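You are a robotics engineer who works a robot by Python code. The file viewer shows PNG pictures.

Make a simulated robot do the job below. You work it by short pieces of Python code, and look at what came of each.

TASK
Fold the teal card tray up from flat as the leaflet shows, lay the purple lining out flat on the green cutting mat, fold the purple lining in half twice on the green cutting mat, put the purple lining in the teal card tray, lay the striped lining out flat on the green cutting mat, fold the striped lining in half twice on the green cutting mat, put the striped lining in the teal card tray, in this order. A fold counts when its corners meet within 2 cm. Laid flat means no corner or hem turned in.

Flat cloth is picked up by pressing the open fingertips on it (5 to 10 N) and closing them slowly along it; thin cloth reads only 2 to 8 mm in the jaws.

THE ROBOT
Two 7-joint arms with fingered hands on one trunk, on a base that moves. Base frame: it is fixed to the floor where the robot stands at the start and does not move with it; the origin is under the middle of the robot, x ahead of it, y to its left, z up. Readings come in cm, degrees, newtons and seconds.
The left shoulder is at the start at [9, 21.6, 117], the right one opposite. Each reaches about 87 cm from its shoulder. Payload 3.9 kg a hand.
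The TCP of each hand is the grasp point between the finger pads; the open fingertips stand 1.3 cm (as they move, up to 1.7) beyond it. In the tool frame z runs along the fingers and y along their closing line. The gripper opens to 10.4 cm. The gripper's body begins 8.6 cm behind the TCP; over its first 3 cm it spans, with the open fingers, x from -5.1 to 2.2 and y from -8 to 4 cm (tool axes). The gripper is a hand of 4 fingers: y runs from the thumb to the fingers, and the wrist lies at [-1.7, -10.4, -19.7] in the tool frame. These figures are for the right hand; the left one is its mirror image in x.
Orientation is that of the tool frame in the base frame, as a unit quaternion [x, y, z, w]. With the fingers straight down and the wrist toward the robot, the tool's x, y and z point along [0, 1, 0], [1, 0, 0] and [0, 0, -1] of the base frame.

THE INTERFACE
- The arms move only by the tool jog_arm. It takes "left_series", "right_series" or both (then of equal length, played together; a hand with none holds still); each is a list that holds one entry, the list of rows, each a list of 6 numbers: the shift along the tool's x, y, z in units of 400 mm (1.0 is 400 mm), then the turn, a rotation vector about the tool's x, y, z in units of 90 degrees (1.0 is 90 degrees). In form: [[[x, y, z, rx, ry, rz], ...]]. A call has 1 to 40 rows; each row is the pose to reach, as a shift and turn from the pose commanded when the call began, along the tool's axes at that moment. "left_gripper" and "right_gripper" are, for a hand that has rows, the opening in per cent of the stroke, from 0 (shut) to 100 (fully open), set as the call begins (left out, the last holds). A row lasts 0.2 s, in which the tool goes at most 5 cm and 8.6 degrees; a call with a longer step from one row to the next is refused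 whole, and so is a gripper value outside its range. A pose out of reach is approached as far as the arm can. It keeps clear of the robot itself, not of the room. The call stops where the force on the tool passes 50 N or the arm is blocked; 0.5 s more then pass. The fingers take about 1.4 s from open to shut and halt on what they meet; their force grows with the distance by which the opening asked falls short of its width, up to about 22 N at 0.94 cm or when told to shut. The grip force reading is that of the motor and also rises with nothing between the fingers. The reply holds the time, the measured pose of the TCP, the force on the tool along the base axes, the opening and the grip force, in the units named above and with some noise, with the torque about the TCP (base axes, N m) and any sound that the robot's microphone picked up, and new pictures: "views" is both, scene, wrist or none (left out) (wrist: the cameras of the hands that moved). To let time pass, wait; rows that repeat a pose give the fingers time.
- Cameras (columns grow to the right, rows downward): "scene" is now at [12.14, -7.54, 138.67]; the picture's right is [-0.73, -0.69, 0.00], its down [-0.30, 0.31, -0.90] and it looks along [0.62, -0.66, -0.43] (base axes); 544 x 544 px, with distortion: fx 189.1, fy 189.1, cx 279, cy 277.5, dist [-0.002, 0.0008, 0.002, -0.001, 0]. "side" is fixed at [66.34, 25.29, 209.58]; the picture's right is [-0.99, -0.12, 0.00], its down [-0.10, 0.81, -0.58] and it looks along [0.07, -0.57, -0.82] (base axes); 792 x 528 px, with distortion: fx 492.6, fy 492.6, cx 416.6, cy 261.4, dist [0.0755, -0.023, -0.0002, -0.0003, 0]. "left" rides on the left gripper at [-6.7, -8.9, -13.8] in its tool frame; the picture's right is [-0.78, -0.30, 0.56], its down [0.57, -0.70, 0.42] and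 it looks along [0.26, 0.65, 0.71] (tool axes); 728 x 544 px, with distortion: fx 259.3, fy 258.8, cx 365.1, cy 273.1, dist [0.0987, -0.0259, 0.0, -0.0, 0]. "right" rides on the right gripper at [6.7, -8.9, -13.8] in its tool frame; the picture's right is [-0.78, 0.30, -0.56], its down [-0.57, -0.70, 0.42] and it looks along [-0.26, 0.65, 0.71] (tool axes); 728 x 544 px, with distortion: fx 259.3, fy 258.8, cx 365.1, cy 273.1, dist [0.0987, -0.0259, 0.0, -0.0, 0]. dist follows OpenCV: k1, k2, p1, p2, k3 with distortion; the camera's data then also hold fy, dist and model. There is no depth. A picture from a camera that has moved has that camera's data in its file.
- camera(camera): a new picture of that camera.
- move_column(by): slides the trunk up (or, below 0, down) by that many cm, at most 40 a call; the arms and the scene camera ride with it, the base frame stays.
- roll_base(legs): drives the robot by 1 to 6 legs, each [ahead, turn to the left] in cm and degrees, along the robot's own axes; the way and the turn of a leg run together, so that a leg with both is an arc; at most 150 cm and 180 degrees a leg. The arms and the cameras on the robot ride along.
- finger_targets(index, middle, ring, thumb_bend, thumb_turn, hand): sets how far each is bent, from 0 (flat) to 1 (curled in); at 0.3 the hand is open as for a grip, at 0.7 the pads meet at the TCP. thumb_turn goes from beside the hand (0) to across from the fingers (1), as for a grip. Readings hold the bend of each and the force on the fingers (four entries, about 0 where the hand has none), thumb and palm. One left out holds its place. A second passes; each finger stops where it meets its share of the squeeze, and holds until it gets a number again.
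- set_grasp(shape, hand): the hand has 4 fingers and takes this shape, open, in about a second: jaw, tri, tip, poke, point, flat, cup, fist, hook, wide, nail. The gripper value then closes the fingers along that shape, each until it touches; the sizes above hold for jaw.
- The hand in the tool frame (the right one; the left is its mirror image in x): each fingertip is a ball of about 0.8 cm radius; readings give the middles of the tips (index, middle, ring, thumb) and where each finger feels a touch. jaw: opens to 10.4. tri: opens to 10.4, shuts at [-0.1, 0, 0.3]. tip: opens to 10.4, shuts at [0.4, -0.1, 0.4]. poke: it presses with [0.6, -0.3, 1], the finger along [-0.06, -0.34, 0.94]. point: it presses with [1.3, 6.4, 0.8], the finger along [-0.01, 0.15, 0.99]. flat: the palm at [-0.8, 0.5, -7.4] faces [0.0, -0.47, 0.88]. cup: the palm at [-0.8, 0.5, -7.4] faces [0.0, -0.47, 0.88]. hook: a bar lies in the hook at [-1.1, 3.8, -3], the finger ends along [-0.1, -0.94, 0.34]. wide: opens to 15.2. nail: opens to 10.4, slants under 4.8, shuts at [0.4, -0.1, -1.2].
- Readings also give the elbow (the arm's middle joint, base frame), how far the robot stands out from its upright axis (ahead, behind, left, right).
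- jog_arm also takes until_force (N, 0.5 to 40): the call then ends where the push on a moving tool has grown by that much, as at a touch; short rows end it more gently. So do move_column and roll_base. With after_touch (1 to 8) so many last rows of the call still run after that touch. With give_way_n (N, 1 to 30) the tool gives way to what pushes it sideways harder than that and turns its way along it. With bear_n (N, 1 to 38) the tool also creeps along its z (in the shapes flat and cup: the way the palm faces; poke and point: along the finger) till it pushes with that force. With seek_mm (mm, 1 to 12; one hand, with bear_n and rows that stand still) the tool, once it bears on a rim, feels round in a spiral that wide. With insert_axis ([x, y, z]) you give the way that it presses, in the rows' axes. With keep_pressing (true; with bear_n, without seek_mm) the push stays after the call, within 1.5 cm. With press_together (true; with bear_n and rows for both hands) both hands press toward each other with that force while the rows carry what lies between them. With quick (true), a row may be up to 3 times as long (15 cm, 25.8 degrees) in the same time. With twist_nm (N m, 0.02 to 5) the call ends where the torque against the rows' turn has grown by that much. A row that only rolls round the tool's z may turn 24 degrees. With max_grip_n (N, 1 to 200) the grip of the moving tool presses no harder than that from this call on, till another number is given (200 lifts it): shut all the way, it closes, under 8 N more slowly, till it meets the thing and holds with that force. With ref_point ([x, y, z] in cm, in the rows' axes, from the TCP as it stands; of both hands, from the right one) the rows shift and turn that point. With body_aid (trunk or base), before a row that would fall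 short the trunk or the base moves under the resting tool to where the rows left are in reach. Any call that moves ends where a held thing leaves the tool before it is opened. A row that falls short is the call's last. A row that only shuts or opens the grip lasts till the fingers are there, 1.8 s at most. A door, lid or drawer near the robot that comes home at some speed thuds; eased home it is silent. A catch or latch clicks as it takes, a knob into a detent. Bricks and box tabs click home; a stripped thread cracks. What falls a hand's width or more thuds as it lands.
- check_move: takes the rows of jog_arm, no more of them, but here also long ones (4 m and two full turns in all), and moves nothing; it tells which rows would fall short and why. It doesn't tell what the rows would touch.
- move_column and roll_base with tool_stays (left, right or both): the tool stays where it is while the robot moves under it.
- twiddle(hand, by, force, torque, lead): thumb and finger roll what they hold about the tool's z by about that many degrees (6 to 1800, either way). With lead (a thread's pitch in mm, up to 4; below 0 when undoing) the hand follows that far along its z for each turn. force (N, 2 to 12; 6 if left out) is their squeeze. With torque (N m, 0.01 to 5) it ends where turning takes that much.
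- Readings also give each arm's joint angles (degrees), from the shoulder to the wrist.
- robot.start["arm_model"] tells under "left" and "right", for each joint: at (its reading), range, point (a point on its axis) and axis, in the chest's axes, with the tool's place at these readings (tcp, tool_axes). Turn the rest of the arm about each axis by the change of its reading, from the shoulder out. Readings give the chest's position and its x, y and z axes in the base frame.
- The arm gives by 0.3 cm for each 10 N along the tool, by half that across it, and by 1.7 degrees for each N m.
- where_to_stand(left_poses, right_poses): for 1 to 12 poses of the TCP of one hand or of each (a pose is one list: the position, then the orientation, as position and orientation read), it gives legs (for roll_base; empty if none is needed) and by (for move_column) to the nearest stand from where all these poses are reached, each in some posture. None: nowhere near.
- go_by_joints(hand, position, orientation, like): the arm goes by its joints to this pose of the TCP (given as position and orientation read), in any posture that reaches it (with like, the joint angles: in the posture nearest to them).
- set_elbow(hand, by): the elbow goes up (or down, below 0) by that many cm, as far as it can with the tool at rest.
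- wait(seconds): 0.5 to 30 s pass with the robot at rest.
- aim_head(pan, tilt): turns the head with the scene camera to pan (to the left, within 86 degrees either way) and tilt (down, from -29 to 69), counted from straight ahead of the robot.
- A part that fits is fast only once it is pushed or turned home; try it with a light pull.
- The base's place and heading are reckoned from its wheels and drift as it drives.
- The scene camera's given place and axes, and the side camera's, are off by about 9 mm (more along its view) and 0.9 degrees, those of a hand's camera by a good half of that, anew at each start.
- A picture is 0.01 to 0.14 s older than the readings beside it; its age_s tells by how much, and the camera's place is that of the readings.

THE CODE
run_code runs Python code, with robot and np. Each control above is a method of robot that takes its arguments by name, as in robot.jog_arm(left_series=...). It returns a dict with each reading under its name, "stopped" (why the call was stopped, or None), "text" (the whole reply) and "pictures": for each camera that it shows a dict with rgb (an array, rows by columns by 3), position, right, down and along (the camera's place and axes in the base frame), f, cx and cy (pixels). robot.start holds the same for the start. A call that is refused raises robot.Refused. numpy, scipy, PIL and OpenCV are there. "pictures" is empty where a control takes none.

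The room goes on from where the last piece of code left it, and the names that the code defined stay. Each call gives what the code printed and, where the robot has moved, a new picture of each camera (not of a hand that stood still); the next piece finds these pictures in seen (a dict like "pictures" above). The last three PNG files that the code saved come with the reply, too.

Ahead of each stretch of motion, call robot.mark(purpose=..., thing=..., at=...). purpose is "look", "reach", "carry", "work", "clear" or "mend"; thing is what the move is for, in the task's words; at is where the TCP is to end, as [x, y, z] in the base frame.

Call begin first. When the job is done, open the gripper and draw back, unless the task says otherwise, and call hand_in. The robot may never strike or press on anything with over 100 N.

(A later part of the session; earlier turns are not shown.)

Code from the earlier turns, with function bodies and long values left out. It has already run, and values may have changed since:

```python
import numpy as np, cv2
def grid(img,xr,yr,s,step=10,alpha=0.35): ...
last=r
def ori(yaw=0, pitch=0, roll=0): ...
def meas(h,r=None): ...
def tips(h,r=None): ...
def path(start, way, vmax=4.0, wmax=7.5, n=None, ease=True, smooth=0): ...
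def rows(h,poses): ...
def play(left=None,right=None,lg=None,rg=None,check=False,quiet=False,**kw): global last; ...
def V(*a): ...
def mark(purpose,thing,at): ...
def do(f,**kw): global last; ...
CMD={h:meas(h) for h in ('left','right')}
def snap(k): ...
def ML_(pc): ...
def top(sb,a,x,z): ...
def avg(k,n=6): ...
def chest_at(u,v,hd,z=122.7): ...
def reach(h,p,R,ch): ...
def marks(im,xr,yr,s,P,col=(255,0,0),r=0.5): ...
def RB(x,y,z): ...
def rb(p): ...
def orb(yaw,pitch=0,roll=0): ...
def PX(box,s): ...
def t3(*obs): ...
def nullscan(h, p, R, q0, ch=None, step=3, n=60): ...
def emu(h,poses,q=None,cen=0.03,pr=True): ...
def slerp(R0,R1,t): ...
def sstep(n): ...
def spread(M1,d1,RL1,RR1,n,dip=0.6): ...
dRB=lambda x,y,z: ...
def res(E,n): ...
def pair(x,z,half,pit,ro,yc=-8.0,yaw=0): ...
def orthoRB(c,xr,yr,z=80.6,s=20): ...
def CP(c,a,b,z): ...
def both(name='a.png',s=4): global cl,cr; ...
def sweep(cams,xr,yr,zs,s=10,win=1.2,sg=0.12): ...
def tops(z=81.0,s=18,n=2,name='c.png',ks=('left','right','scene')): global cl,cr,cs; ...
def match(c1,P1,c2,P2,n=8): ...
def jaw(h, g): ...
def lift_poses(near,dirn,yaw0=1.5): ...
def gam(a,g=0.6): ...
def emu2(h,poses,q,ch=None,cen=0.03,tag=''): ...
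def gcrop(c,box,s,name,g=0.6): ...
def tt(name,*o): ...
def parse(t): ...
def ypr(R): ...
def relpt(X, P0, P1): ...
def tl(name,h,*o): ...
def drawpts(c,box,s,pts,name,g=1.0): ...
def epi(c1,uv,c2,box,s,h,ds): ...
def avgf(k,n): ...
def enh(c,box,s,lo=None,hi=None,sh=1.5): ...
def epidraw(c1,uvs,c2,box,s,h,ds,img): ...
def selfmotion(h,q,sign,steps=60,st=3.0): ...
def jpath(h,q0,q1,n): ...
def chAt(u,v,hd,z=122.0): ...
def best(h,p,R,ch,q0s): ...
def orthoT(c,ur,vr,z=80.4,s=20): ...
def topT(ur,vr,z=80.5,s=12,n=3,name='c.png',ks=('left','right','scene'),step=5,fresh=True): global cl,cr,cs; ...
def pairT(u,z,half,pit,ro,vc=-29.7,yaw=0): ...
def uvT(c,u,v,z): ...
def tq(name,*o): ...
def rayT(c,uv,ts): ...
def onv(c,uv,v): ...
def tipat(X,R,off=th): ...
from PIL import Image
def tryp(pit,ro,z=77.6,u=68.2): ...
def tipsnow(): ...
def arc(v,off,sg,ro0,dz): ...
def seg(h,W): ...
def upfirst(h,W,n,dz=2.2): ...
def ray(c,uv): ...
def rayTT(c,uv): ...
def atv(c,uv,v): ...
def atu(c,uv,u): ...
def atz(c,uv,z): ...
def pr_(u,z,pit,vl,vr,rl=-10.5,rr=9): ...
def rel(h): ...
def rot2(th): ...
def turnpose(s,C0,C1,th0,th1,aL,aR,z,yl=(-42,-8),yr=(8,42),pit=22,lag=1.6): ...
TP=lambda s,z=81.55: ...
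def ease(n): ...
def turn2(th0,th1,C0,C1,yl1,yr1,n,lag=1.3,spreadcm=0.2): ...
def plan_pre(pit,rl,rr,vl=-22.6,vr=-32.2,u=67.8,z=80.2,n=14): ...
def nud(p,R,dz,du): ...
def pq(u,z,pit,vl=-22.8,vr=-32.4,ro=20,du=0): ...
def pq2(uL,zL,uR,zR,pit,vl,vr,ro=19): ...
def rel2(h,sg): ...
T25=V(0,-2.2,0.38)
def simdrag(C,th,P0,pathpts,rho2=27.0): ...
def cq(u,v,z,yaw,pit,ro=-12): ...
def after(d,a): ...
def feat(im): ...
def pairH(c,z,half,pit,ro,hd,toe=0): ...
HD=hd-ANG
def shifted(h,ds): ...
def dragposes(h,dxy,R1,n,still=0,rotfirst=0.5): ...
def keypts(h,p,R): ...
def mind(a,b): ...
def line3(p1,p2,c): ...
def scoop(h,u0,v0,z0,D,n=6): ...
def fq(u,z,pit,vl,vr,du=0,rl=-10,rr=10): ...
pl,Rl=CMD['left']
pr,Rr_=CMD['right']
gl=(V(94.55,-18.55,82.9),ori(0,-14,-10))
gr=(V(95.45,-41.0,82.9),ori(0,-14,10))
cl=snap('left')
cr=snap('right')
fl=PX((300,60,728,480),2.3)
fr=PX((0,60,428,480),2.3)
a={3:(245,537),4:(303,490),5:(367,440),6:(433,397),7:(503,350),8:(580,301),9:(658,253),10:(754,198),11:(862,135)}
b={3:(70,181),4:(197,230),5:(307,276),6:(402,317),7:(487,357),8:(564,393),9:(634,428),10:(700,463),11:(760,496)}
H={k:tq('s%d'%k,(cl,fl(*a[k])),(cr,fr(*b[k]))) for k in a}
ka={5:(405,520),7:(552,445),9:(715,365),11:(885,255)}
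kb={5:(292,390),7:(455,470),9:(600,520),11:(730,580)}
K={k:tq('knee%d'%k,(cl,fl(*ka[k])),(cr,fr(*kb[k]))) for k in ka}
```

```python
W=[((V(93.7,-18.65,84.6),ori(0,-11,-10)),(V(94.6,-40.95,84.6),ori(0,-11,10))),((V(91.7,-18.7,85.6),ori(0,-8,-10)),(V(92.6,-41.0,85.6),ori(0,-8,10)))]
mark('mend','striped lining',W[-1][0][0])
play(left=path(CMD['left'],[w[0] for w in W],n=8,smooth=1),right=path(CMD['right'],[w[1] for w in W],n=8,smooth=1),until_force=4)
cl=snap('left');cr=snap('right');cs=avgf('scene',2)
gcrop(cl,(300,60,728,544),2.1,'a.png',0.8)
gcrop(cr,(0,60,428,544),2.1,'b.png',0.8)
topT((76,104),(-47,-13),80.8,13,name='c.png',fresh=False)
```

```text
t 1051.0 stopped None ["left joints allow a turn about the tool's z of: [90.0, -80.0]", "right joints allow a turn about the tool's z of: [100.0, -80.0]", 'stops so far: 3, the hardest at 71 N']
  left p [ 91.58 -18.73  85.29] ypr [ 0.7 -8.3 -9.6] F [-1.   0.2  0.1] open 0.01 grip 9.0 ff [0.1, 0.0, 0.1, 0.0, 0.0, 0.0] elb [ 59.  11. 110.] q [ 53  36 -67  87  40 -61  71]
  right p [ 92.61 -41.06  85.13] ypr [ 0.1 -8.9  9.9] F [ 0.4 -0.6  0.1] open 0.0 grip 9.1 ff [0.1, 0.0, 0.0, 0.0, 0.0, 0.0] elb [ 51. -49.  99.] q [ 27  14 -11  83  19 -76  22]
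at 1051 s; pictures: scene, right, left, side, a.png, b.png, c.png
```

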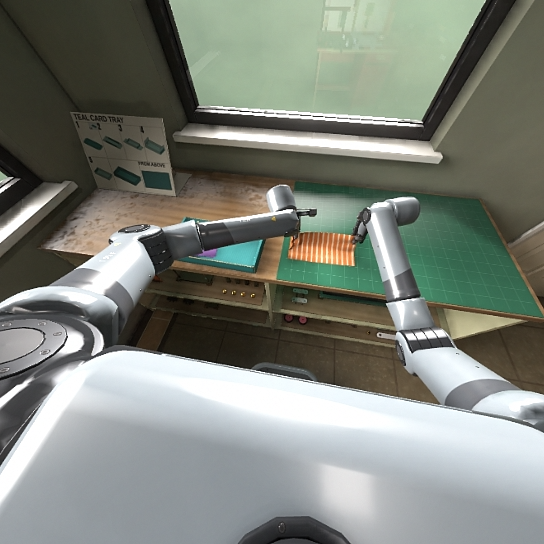

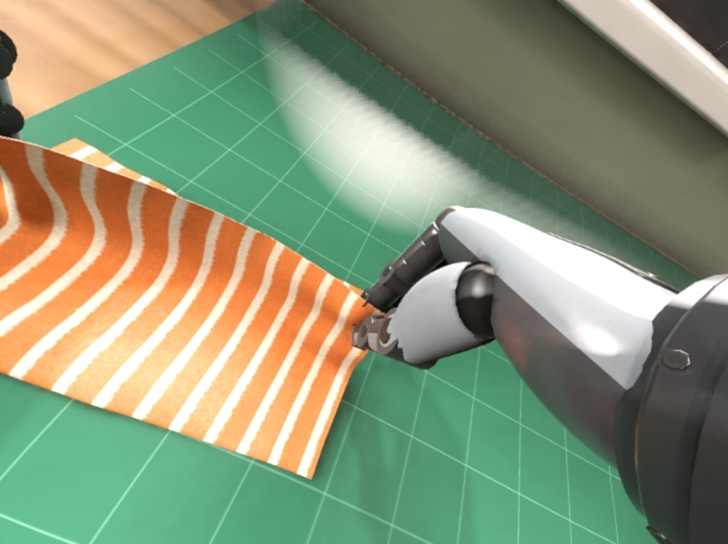

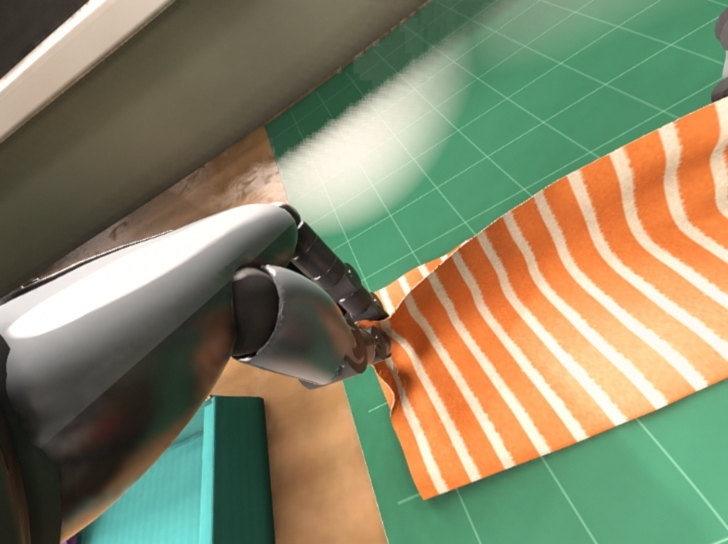

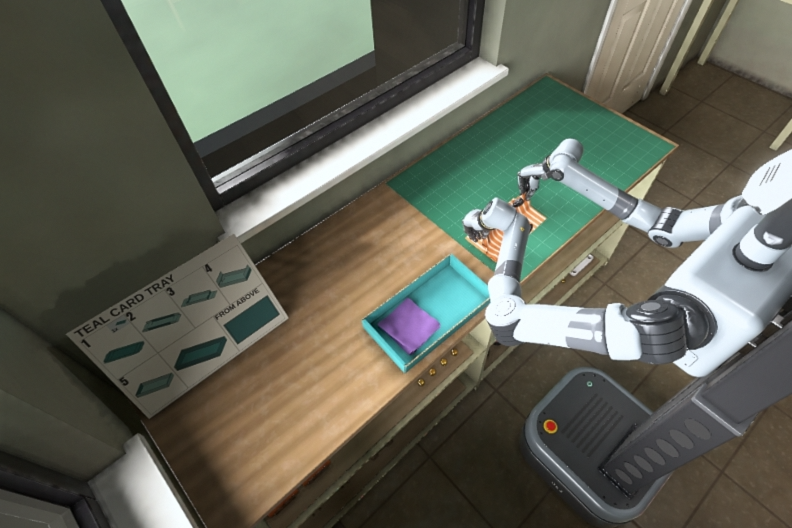

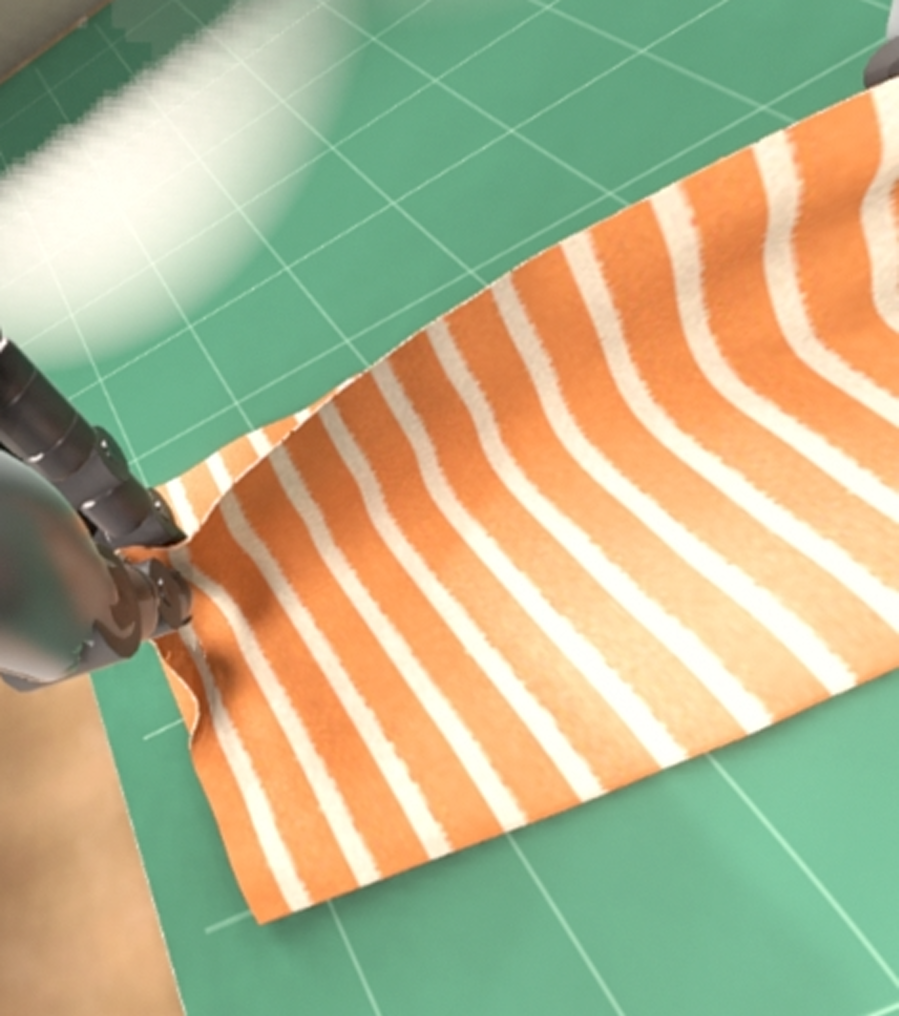

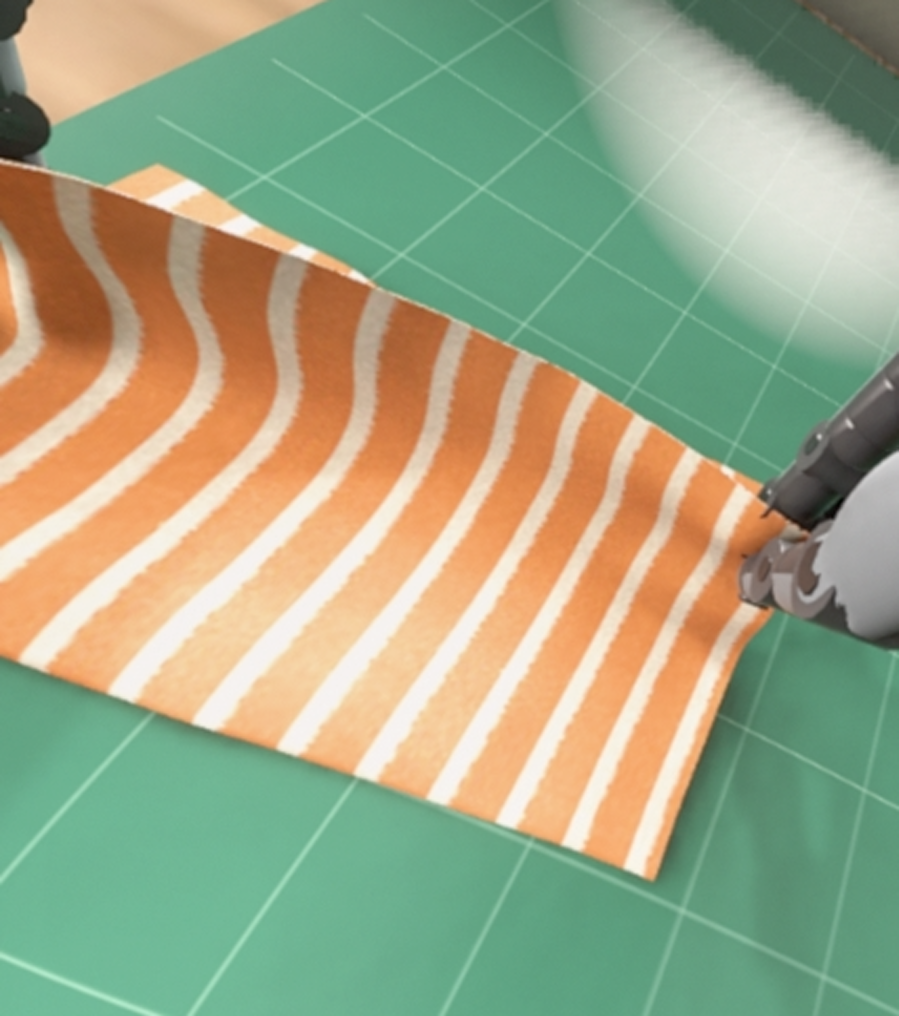

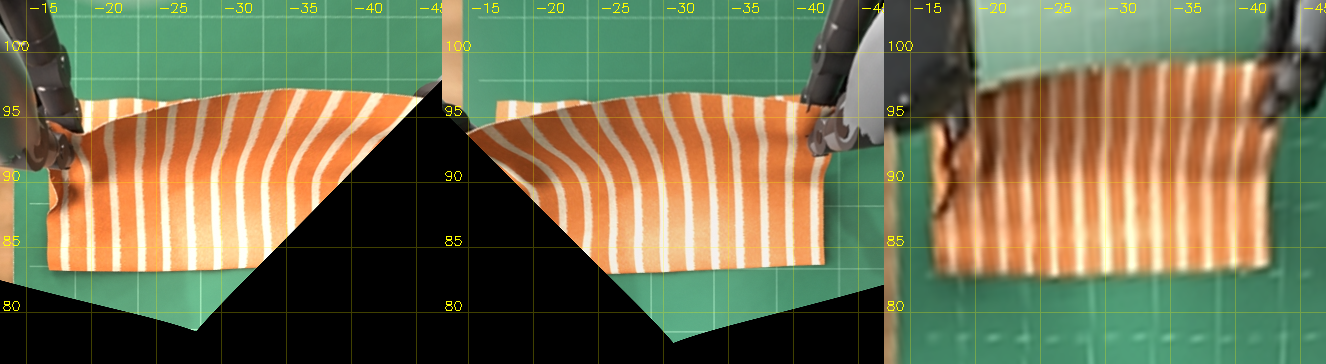

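```python
gl=(V(93.1,-18.65,82.9),ori(0,-14,-10));gr=(V(93.95,-40.9,82.95),ori(0,-14,10))
mark('work','striped lining',gl[0])
play(left=path(CMD['left'],[gl],n=7),right=path(CMD['right'],[gr],n=7),until_force=3)
cl=snap('left');cr=snap('right');cs=avgf('scene',2)
gcrop(cl,(300,60,728,544),2.1,'a.png',0.8)
gcrop(cr,(0,60,428,544),2.1,'b.png',0.8)
topT((76,104),(-47,-13),80.8,13,name='c.png',fresh=False)
```

```text
t 1053.1 stopped None ["left joints allow a turn about the tool's z of: [70.0, -60.0]", "right joints allow a turn about the tool's z of: [70.0, -60.0]", 'stops so far: 3, the hardest at 71 N']
  left p [ 92.96 -18.58  82.52] ypr [  0.6 -14.1  -9.8] F [-0.8  0.3 -0.2] open 0.01 grip 9.1 ff [0.1, 0.0, 0.1, 0.0, 0.0, 0.1] elb [ 61.   8. 110.] q [ 55  30 -67  75  49 -59  63]
  right p [ 93.85 -40.92  82.54] ypr [  0.5 -14.3  10. ] F [-0.2  0.4  0.1] open 0.0 grip 9.0 ff [0.1, 0.0, 0.1, 0.1, 0.0, 0.0] elb [ 54. -48. 101.] q [ 34  13 -12  70  22 -75  20]
at 1053 s; pictures: scene, right, left, side, a.png, b.png, c.png
```

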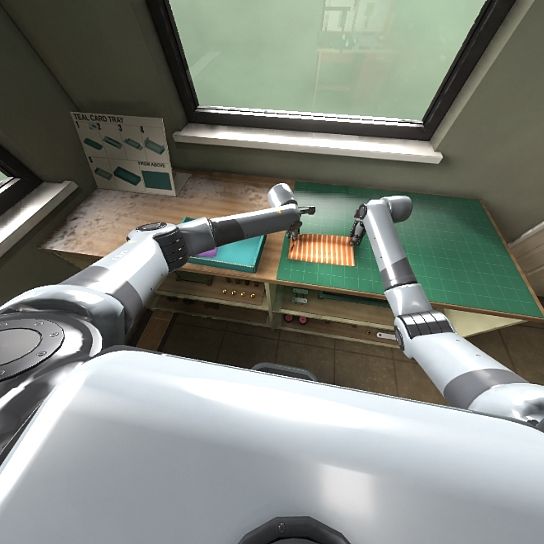

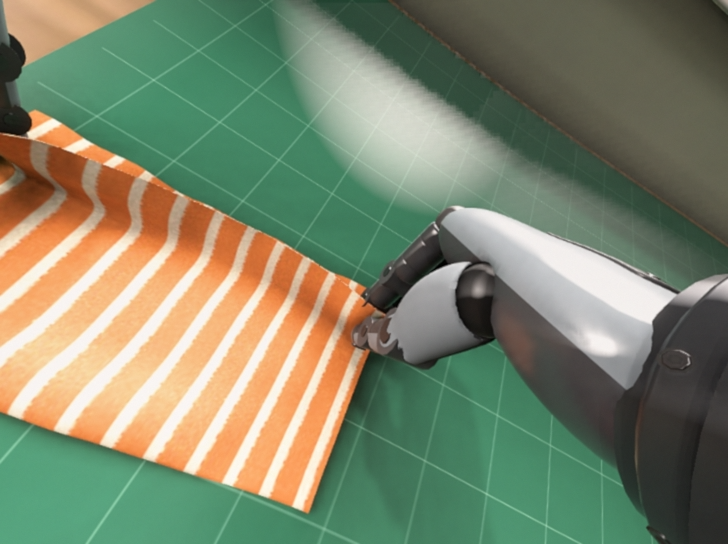

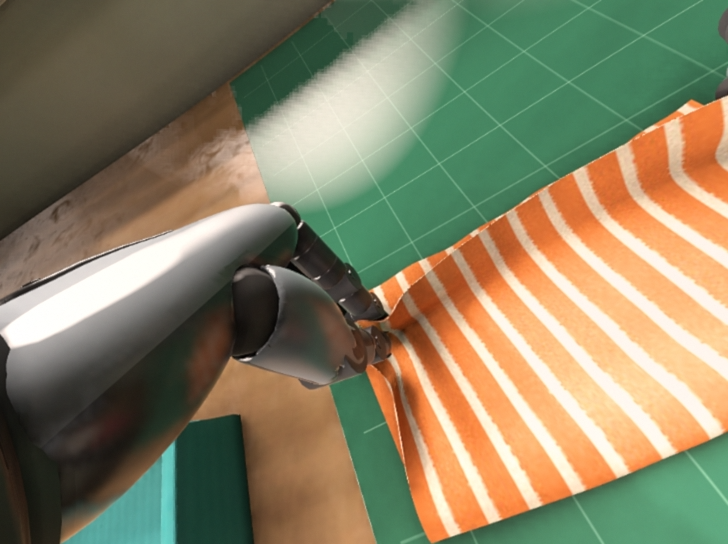

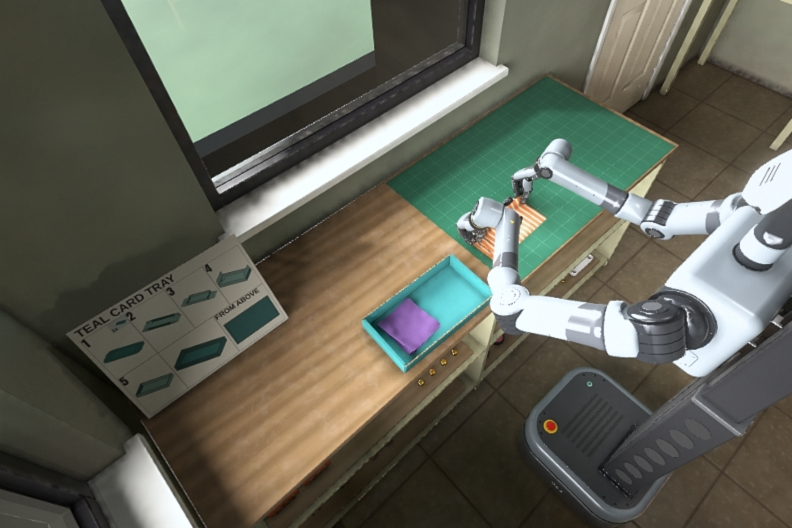

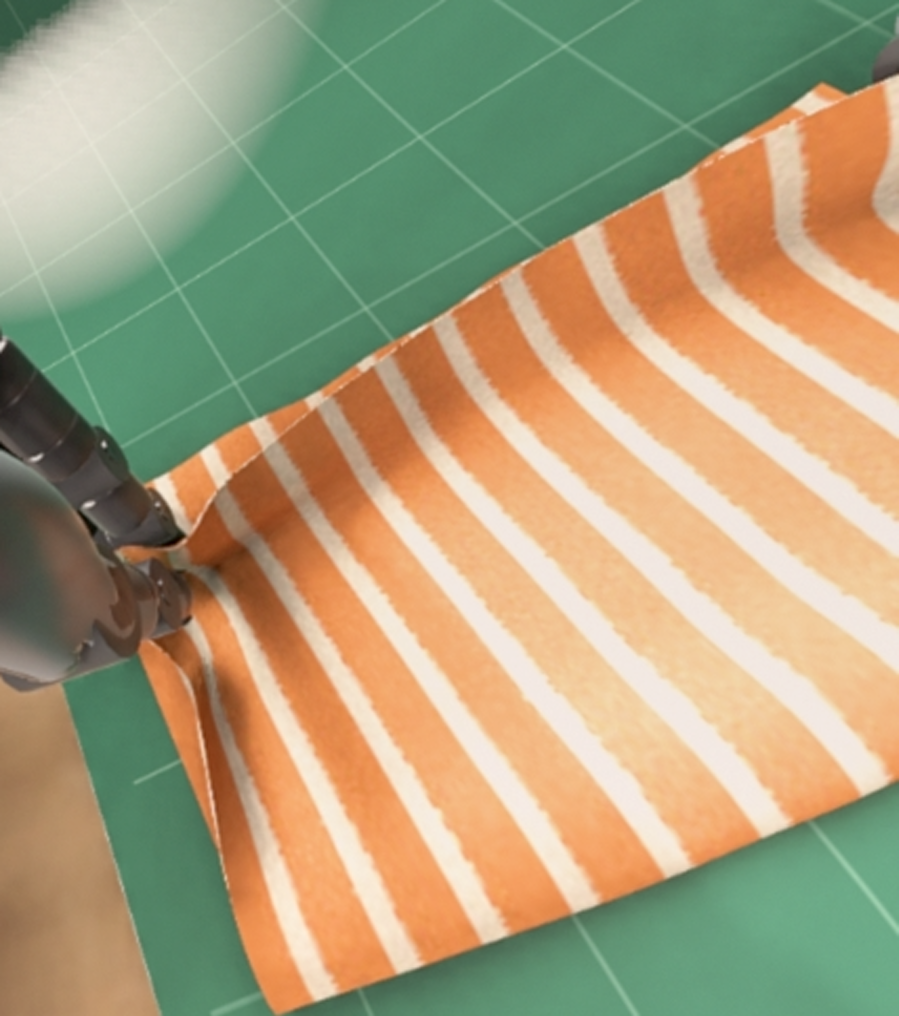

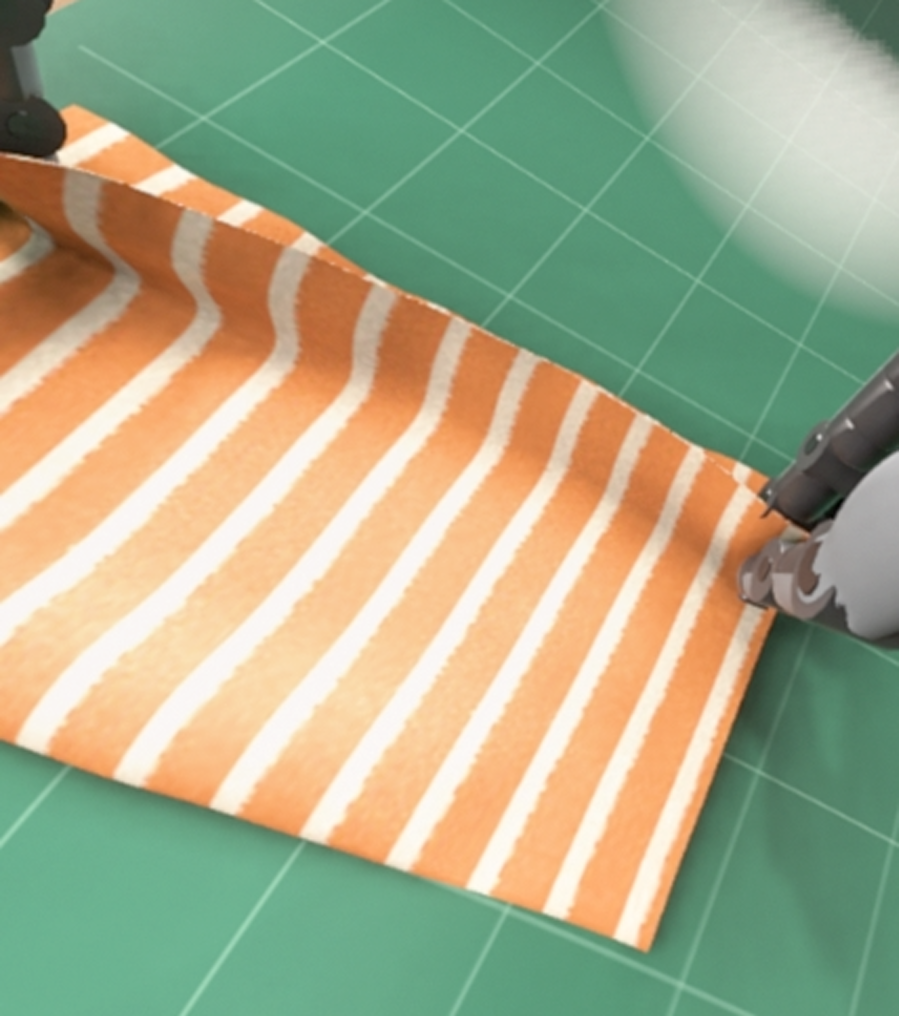

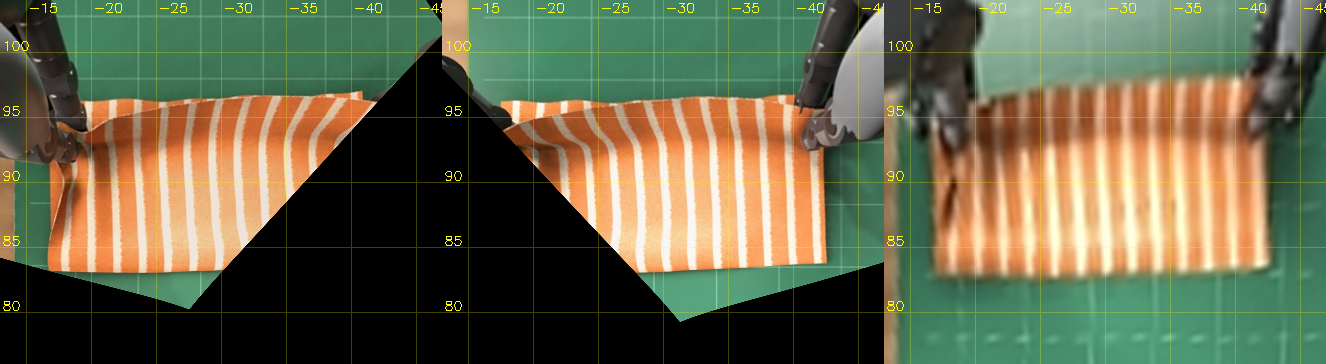

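```python
def rel3(h,sg):
    return shifted(h,[(0.15,0,0.1),(0.45,0,0.35),(0.8,0,0.8),(1.2,0.1*sg,1.6),(1.3,0.5*sg,3.2),(0.8,1.0*sg,5.0),(0.0,1.3*sg,6.3),(-0.4,1.4*sg,6.7)])
mark('clear','striped lining',rel3('left',1)[-1][0])
play(left=rel3('left',1),right=rel3('right',-1),lg=36,rg=36)
cl=avgf('left',2);cr=avgf('right',2);cs=avgf('scene',3)
gcrop(cl,(330,170,728,544),2.4,'a.png',0.9)
gcrop(cr,(0,170,400,544),2.4,'b.png',0.9)
topT((76,104),(-47,-13),80.8,13,name='c.png',fresh=False)
```

```text
t 1055.5 stopped None ["left joints allow a turn about the tool's z of: [80.0, -80.0]", "right joints allow a turn about the tool's z of: [90.0, -70.0]", 'stops so far: 3, the hardest at 71 N']
  left p [ 92.56 -17.26  89.2 ] ypr [  0.6 -14.1  -9.8] F [-1.3  0.2  0. ] open 3.58 grip 0.0 ff [0.0, 0.1, 0.0, 0.0, 0.0, 0.0] elb [ 61.  11. 112.] q [ 58  37 -64  85  52 -66  64]
  right p [ 93.48 -42.34  89.15] ypr [  0.6 -14.5  10. ] F [-0.2  0.4 -0.1] open 3.66 grip 0.0 ff [0.0, 0.1, 0.0, 0.0, 0.0, 0.1] elb [ 54. -50. 102.] q [ 35  16  -9  78  24 -86  21]
at 1056 s; pictures: scene, right, left, side, a.png, b.png, c.png
```

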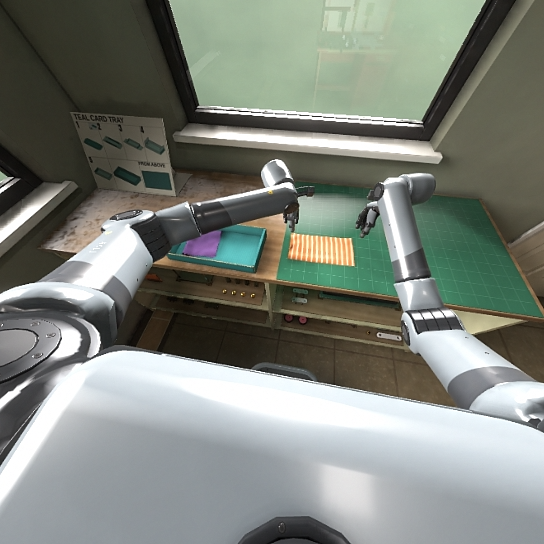

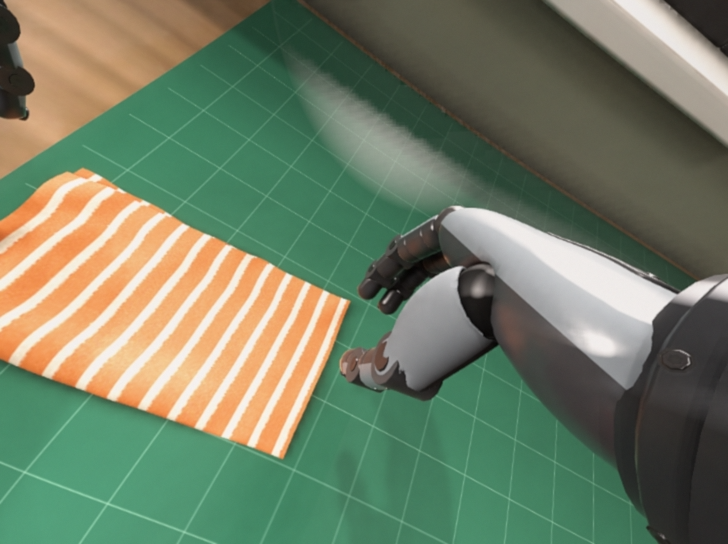

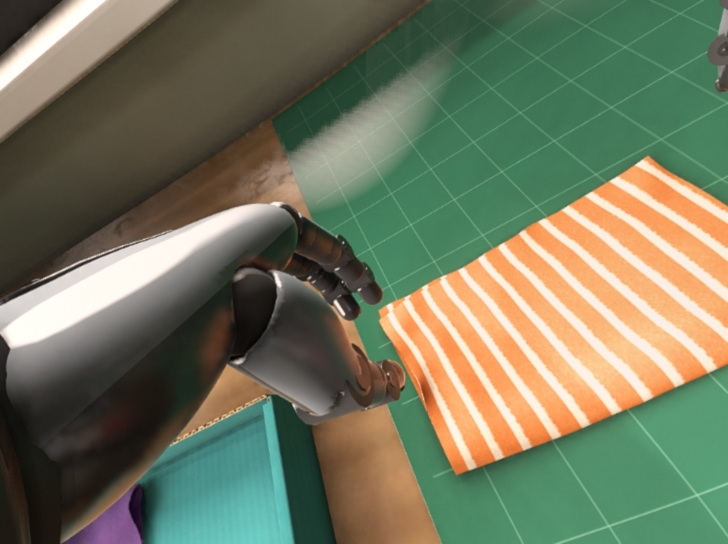

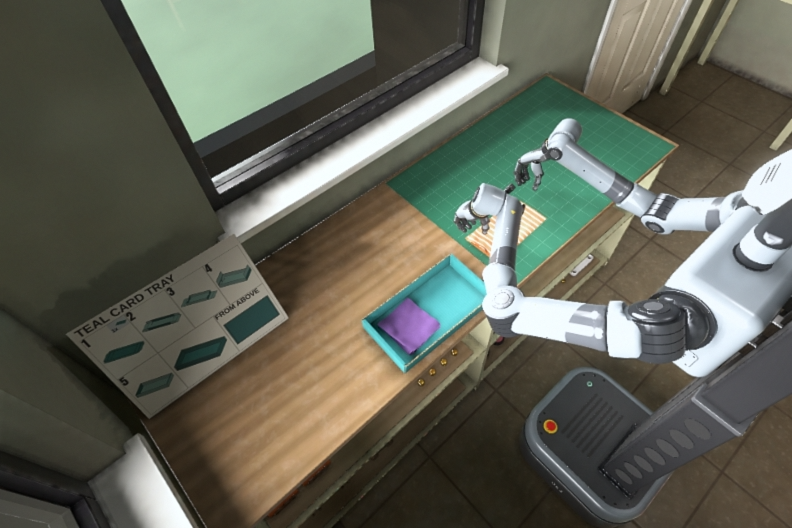

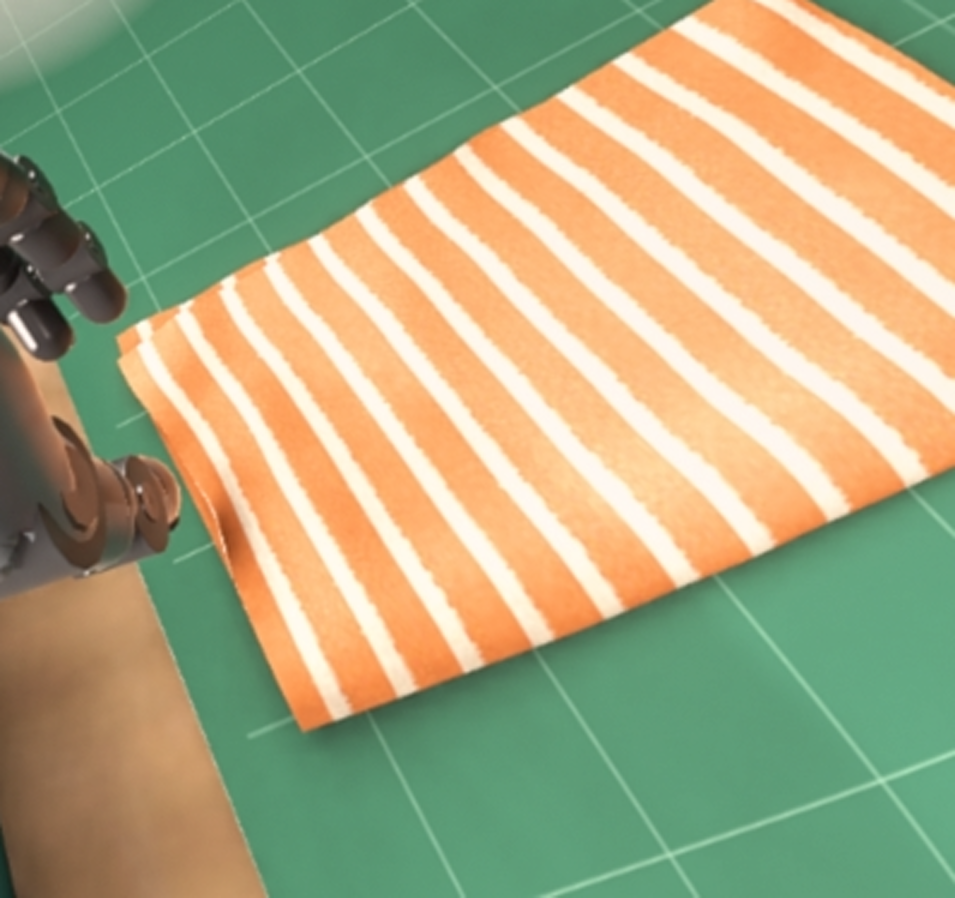

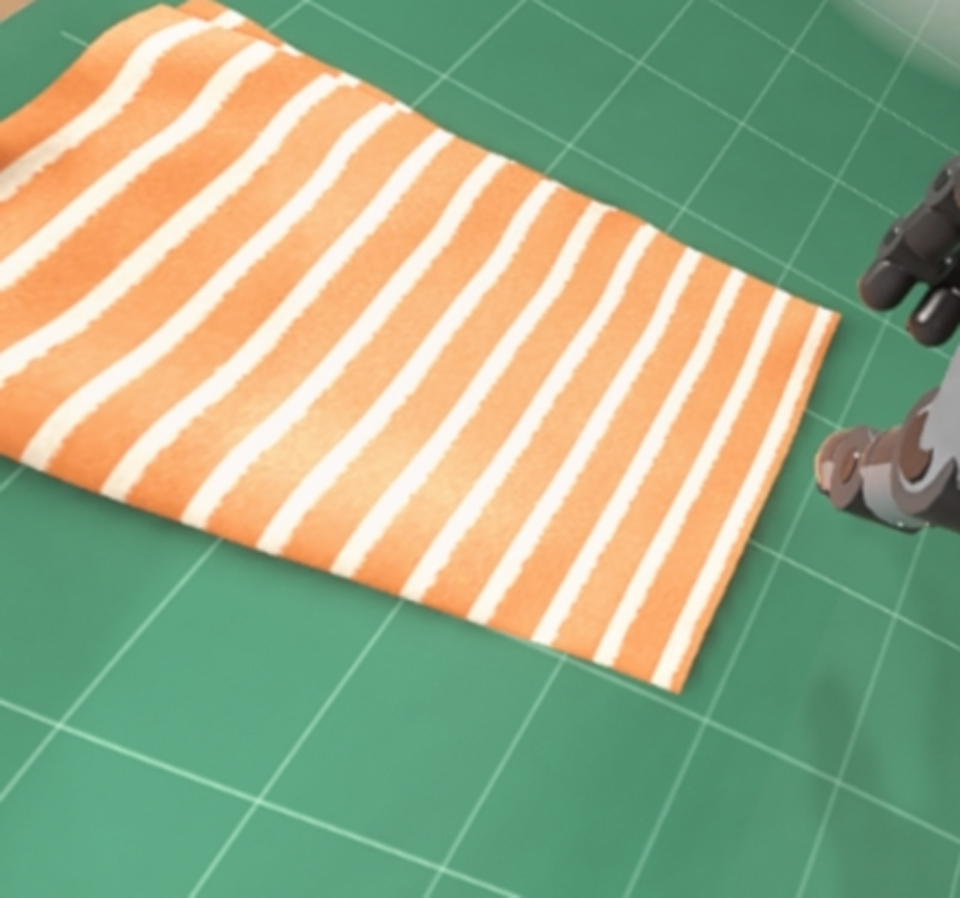

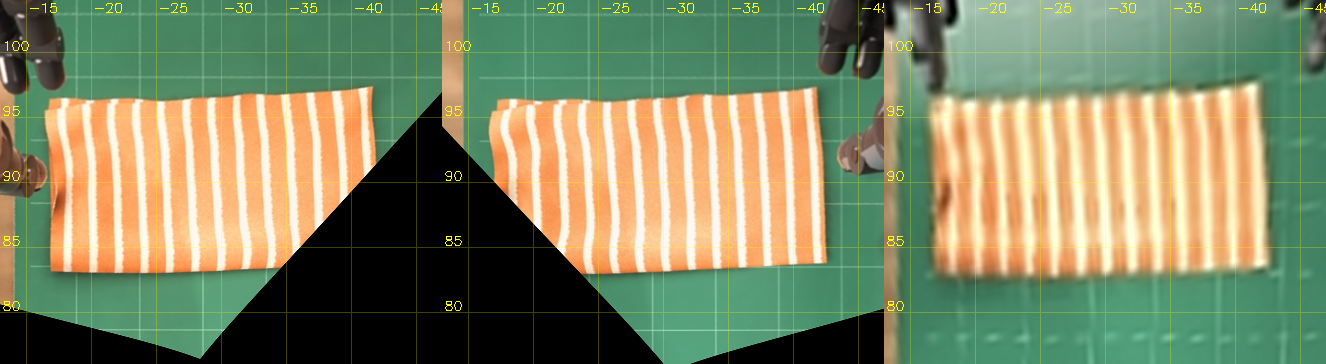

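```python
print('corners',atz(cl,(380,319),81.0).round(1),atz(cl,(379,310),80.5).round(1),atz(cr,(349,301),80.8).round(1),atz(cl,(457,474),80.9).round(1),atz(cr,(283,458),80.9).round(1))
C0=(90.15,-29.35);th0=1.7;C1=(83.6,-28.5);th1=-90
aL=np.array([0,7.5]);aR=np.array([0,-7.5])
def tp(s,z=81.5,lag=1.3,yl=(-12,-58),yr=(45,15),pl=(22,20),pr=(24,30)):
    th=th0+(th1-th0)*s
    C=np.array([C0[0]+(C1[0]-C0[0])*s**lag, C0[1]+(C1[1]-C0[1])*s])
    a=C+rot2(th)@aL; b=C+rot2(th)@aR
    RL=ori(yl[0]+(yl[1]-yl[0])*s,pl[0]+(pl[1]-pl[0])*s,-6); RR=ori(yr[0]+(yr[1]-yr[0])*s,pr[0]+(pr[1]-pr[0])*s,6)
    return tipat(V(a[0],a[1],z),RL,T25),tipat(V(b[0],b[1],z),RR,T25)
S=[tp(s) for s in ease(24)]
print([float(mind(*x)) for x in S])
g0=tp(0,81.95)
L0=path(CMD['left'],[(g0[0][0]+V(0,0,3),g0[0][1]),g0[0]],n=12,smooth=1);R0_=path(CMD['right'],[(g0[1][0]+V(0,0,3),g0[1][1]),g0[1]],n=12,smooth=1)
print([float(mind(a,b)) for a,b in zip(L0,R0_)])
q=emu2('left',L0,last['left_joint angles']);q=emu2('left',[x[0] for x in S],q)
q=emu2('right',R0_,last['right_joint angles']);q=emu2('right',[x[1] for x in S],q)
print(keypts('left',*S[-1][0]).round(1));print(keypts('right',*S[-1][1]).round(1))
```

```text
corners [ 95.5 -16.6  81. ] [ 96.5 -16.8  80.5] [ 97.2 -41.7  80.8] [ 83.2 -17.   80.9] [ 83.9 -42.6  80.9]
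[9.9, 10.0, 10.1, 10.2, 10.3, 10.5, 10.6, 10.8, 11.1, 11.3, 11.6, 11.9, 11.9, 11.3, 10.7, 10.2, 9.6, 9.1, 8.7, 8.2, 7.8, 7.5, 7.2, 7.0]
[16.4, 16.2, 16.1, 16.0, 16.0, 15.5, 14.0, 12.6, 11.2, 10.2, 9.9, 9.9]
 left end [ 38.  32. -68.  85. -12. -40.  85.] maxstep 8 err 0.0 margin 50 elb [ 54.  11. 103.]
 left end [  68.   28. -102.   62.   20.   13.   68.] maxstep 3 err 0.0 margin 45 elb [ 63.   6. 114.]
 right end [ 19.  21. -12.  85.  66. -51. -42.] maxstep 10 err 0.0 margin 31 elb [ 47. -54.  98.]
 right end [-21.  -2. -27. 113.  -5. -28.   1.] maxstep 4 err 0.0 margin 21 elb [ 26. -42.  95.]
[[ 80.7 -21.6  93.1]
 [ 86.6 -14.2  97.3]
 [ 93.  -32.9  88. ]
 [ 97.1 -30.6  87.5]
 [ 92.3 -30.8  92.5]
 [ 96.8 -28.2  92. ]
 [ 87.9 -21.8  87.7]
 [ 92.2 -30.1  82.6]
 [ 90.9 -22.9  92.6]]
[[ 62.  -26.9  91. ]
 [ 60.7 -36.6  94.5]
 [ 79.3 -26.9  88.7]
 [ 80.8 -31.3  88.3]
 [ 76.7 -28.1  92.8]
 [ 78.3 -33.1  92.3]
 [ 68.3 -31.5  86.3]
 [ 77.8 -28.1  82.9]
 [ 70.3 -32.9  91.6]]
at 1056 s; pictures: none, as the robot has not moved
```

```python
do('wait',seconds=0.6)
g0=(tp(0,82.15)[0],tp(0,82.05)[1])
L0=path(CMD['left'],[(g0[0][0]+V(0,0,3),g0[0][1]),g0[0]],n=12,smooth=1);R0_=path(CMD['right'],[(g0[1][0]+V(0,0,3),g0[1][1]),g0[1]],n=12,smooth=1)
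mark('reach','striped lining',g0[0][0])
play(left=L0,right=R0_,lg=25,rg=25,quiet=True)
play(left=[CMD['left']]*4,right=[CMD['right']]*4,bear_n=4.5)
print(tips('left'),tips('right'))
def turn3(th0,th1,C0,C1,Rl1,Rr1,n,lag=1.3):
    out=[];tl_,tr_=tips('left')[3],tips('right')[3]
    for h,t0,R1 in (('left',tl_,Rl1),('right',tr_,Rr1)):
        a=rot2(-th0)@(t0[:2]-np.array(C0));p0,R0=CMD[h];pm,Rm=meas(h);off=(t0-pm)@Rm;L=[]
        y0=ypr(R0)+V(HD,0,0)
        for s in ease(n):
            th=th0+(th1-th0)*s;C=np.array([C0[0]+(C1[0]-C0[0])*s**lag, C0[1]+(C1[1]-C0[1])*s])
            X=C+rot2(th)@a;R=ori(*(y0+(np.array(R1)-y0)*s));d=X-t0[:2]
            L.append((p0+R0@off-R@off+V(d[0],d[1],0),R))
        out.append(L)
    return out
L,Rr=turn3(th0,th1,C0,C1,(-58,20,-6),(15,30,6),34)
c=robot.check_move(left_series=rows('left',L),right_series=rows('right',Rr));print(c['text'][:200])
```

```text
t 1060.2 stopped None ["left joints allow a turn about the tool's z of: [140.0, -140.0]", "right joints allow a turn about the tool's z of: [50.0, -70.0]", 'stops so far: 3, the hardest at 71 N']
  left p [ 91.76 -22.14  82.39] ypr [-11.6  21.9  -6. ] F [-0.3  1.   2.9] open 2.54 grip 0.2 ff [0.1, 0.0, 0.0, 0.0, 0.1, 0.1] elb [ 55.  11. 104.] q [ 38  32 -69  84 -13 -40  87]
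  right p [ 91.83 -35.53  82.42] ypr [45.3 23.3  6.5] F [ 0.1 -0.9  4.3] open 2.56 grip 0.1 ff [0.0, 0.1, 0.1, 0.0, 0.0, 0.1] elb [ 47. -52.  97.] q [ 19  16  -7  83  62 -55 -44]
[[ 93.54 -23.44  82.93]
 [ 94.04 -21.54  82.72]
 [ 94.41 -19.52  82.86]
 [ 89.94 -21.78  81.3 ]] [[ 92.64 -33.53  82.98]
 [ 94.11 -34.73  82.81]
 [ 95.45 -36.19  82.9 ]
 [ 90.55 -36.74  81.37]]
every row is in reach
left fingertips at the last pose, as now bent (base frame): [[50.0, -84.4, 82.7], [51.9, -84.8, 82.5], [54.0, -85.0, 82.7], [51.4, -80.6, 81.3]]
right fingertips at the last pose
at 1060 s; pictures: scene, right, left, side
```

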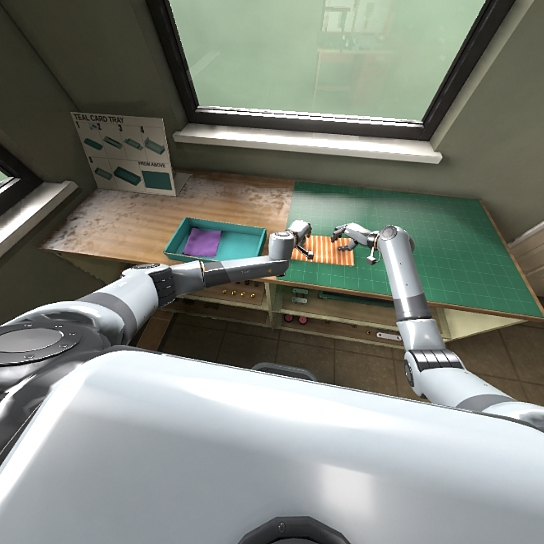

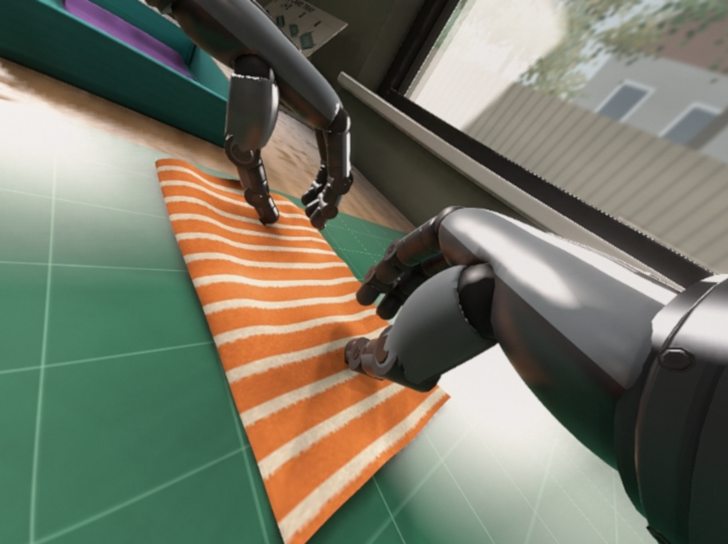

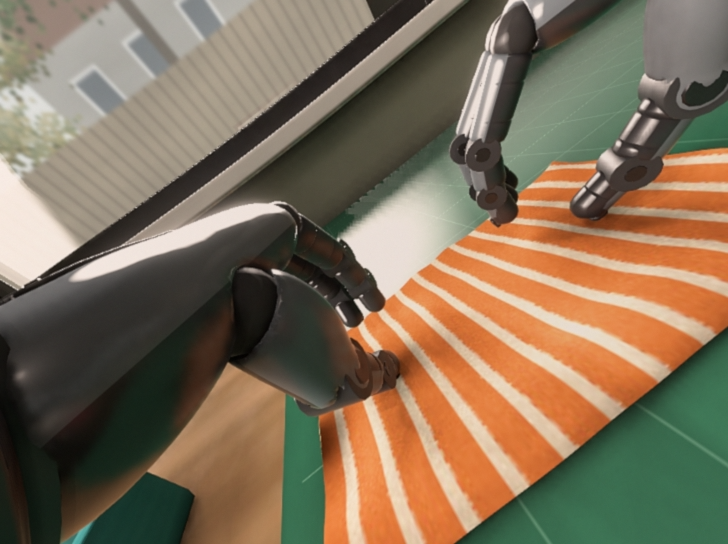

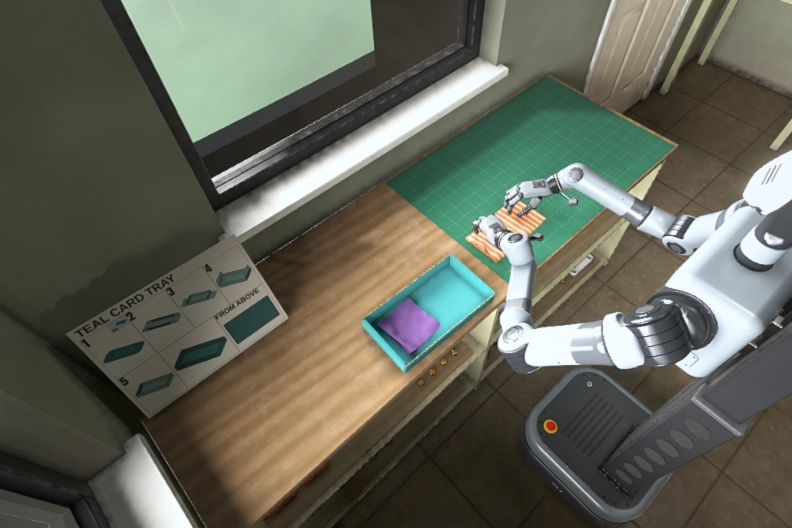

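```python
C1=(83.7,-28.5)
L,Rr=turn3(th0,th1,C0,C1,(-58,20,-6),(15,30,6),36)
L=[CMD['left']]*2+L;Rr=[CMD['right']]*2+Rr
mark('work','striped lining',Rr[-1][0])
play(left=L,right=Rr,bear_n=4.5)
print(tips('left')[3],tips('right')[3])
cl=avgf('left',2);cr=avgf('right',2);cs=avgf('scene',3);cd=avgf('side',4)
gcrop(cl,(300,100,728,544),2.1,'a.png',0.9)
gcrop(cr,(0,100,450,544),2.1,'b.png',0.9)
Image.fromarray(np.hstack([grid(orthoT(c_,(66,102),(-42,-15),80.7,13),(66,102),(-42,-15),13,5,0.25) for c_ in (cl,cr,cs,cd)])).save('c.png')
```

```text
t 1067.5 stopped stopped in row 34 (right hand): the arm was blocked (upper arm on the robot's body); the commanded pose is now the measured one ["left joints allow a turn about the tool's z of: [40.0, -140.0]", "right joints allow a turn about the tool's z of: [0.0, -320.0]", 'the right upper arm leant on something, up to 45 N', 'hardest press of base, trunk or arm so far: 45 N', 'stops so far: 4, the hardest at 71 N', "stopped in row 34 (right hand): the arm was blocked (upper arm on the robot's body); the commanded pose is now the measured one"]
  left p [ 93.21 -28.63  82.45] ypr [-52.3  20.   -5.7] F [-0.4 -0.   1.3] open 2.51 grip 0.0 ff [0.0, 0.1, 0.1, 0.0, 0.1, 0.0] elb [ 62.   7. 112.] q [ 64  30 -97  62  13   8  73]
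  right p [ 79.19 -29.68  82.9 ] ypr [19.4 29.9  5.3] F [0.5 0.  3.8] open 2.7 grip 0.0 ff [0.0, 0.1, 0.1, 0.0, 0.1, 0.1] elb [ 28. -39.  95.] q [-20  -9 -19 115  13 -36 -24]
[ 91.88 -27.11  81.4 ] [ 77.31 -30.17  81.37]
at 1068 s; hardest press of base, trunk or arm so far: 45 N; pictures: scene, right, left, side, a.png, b.png, c.png
```

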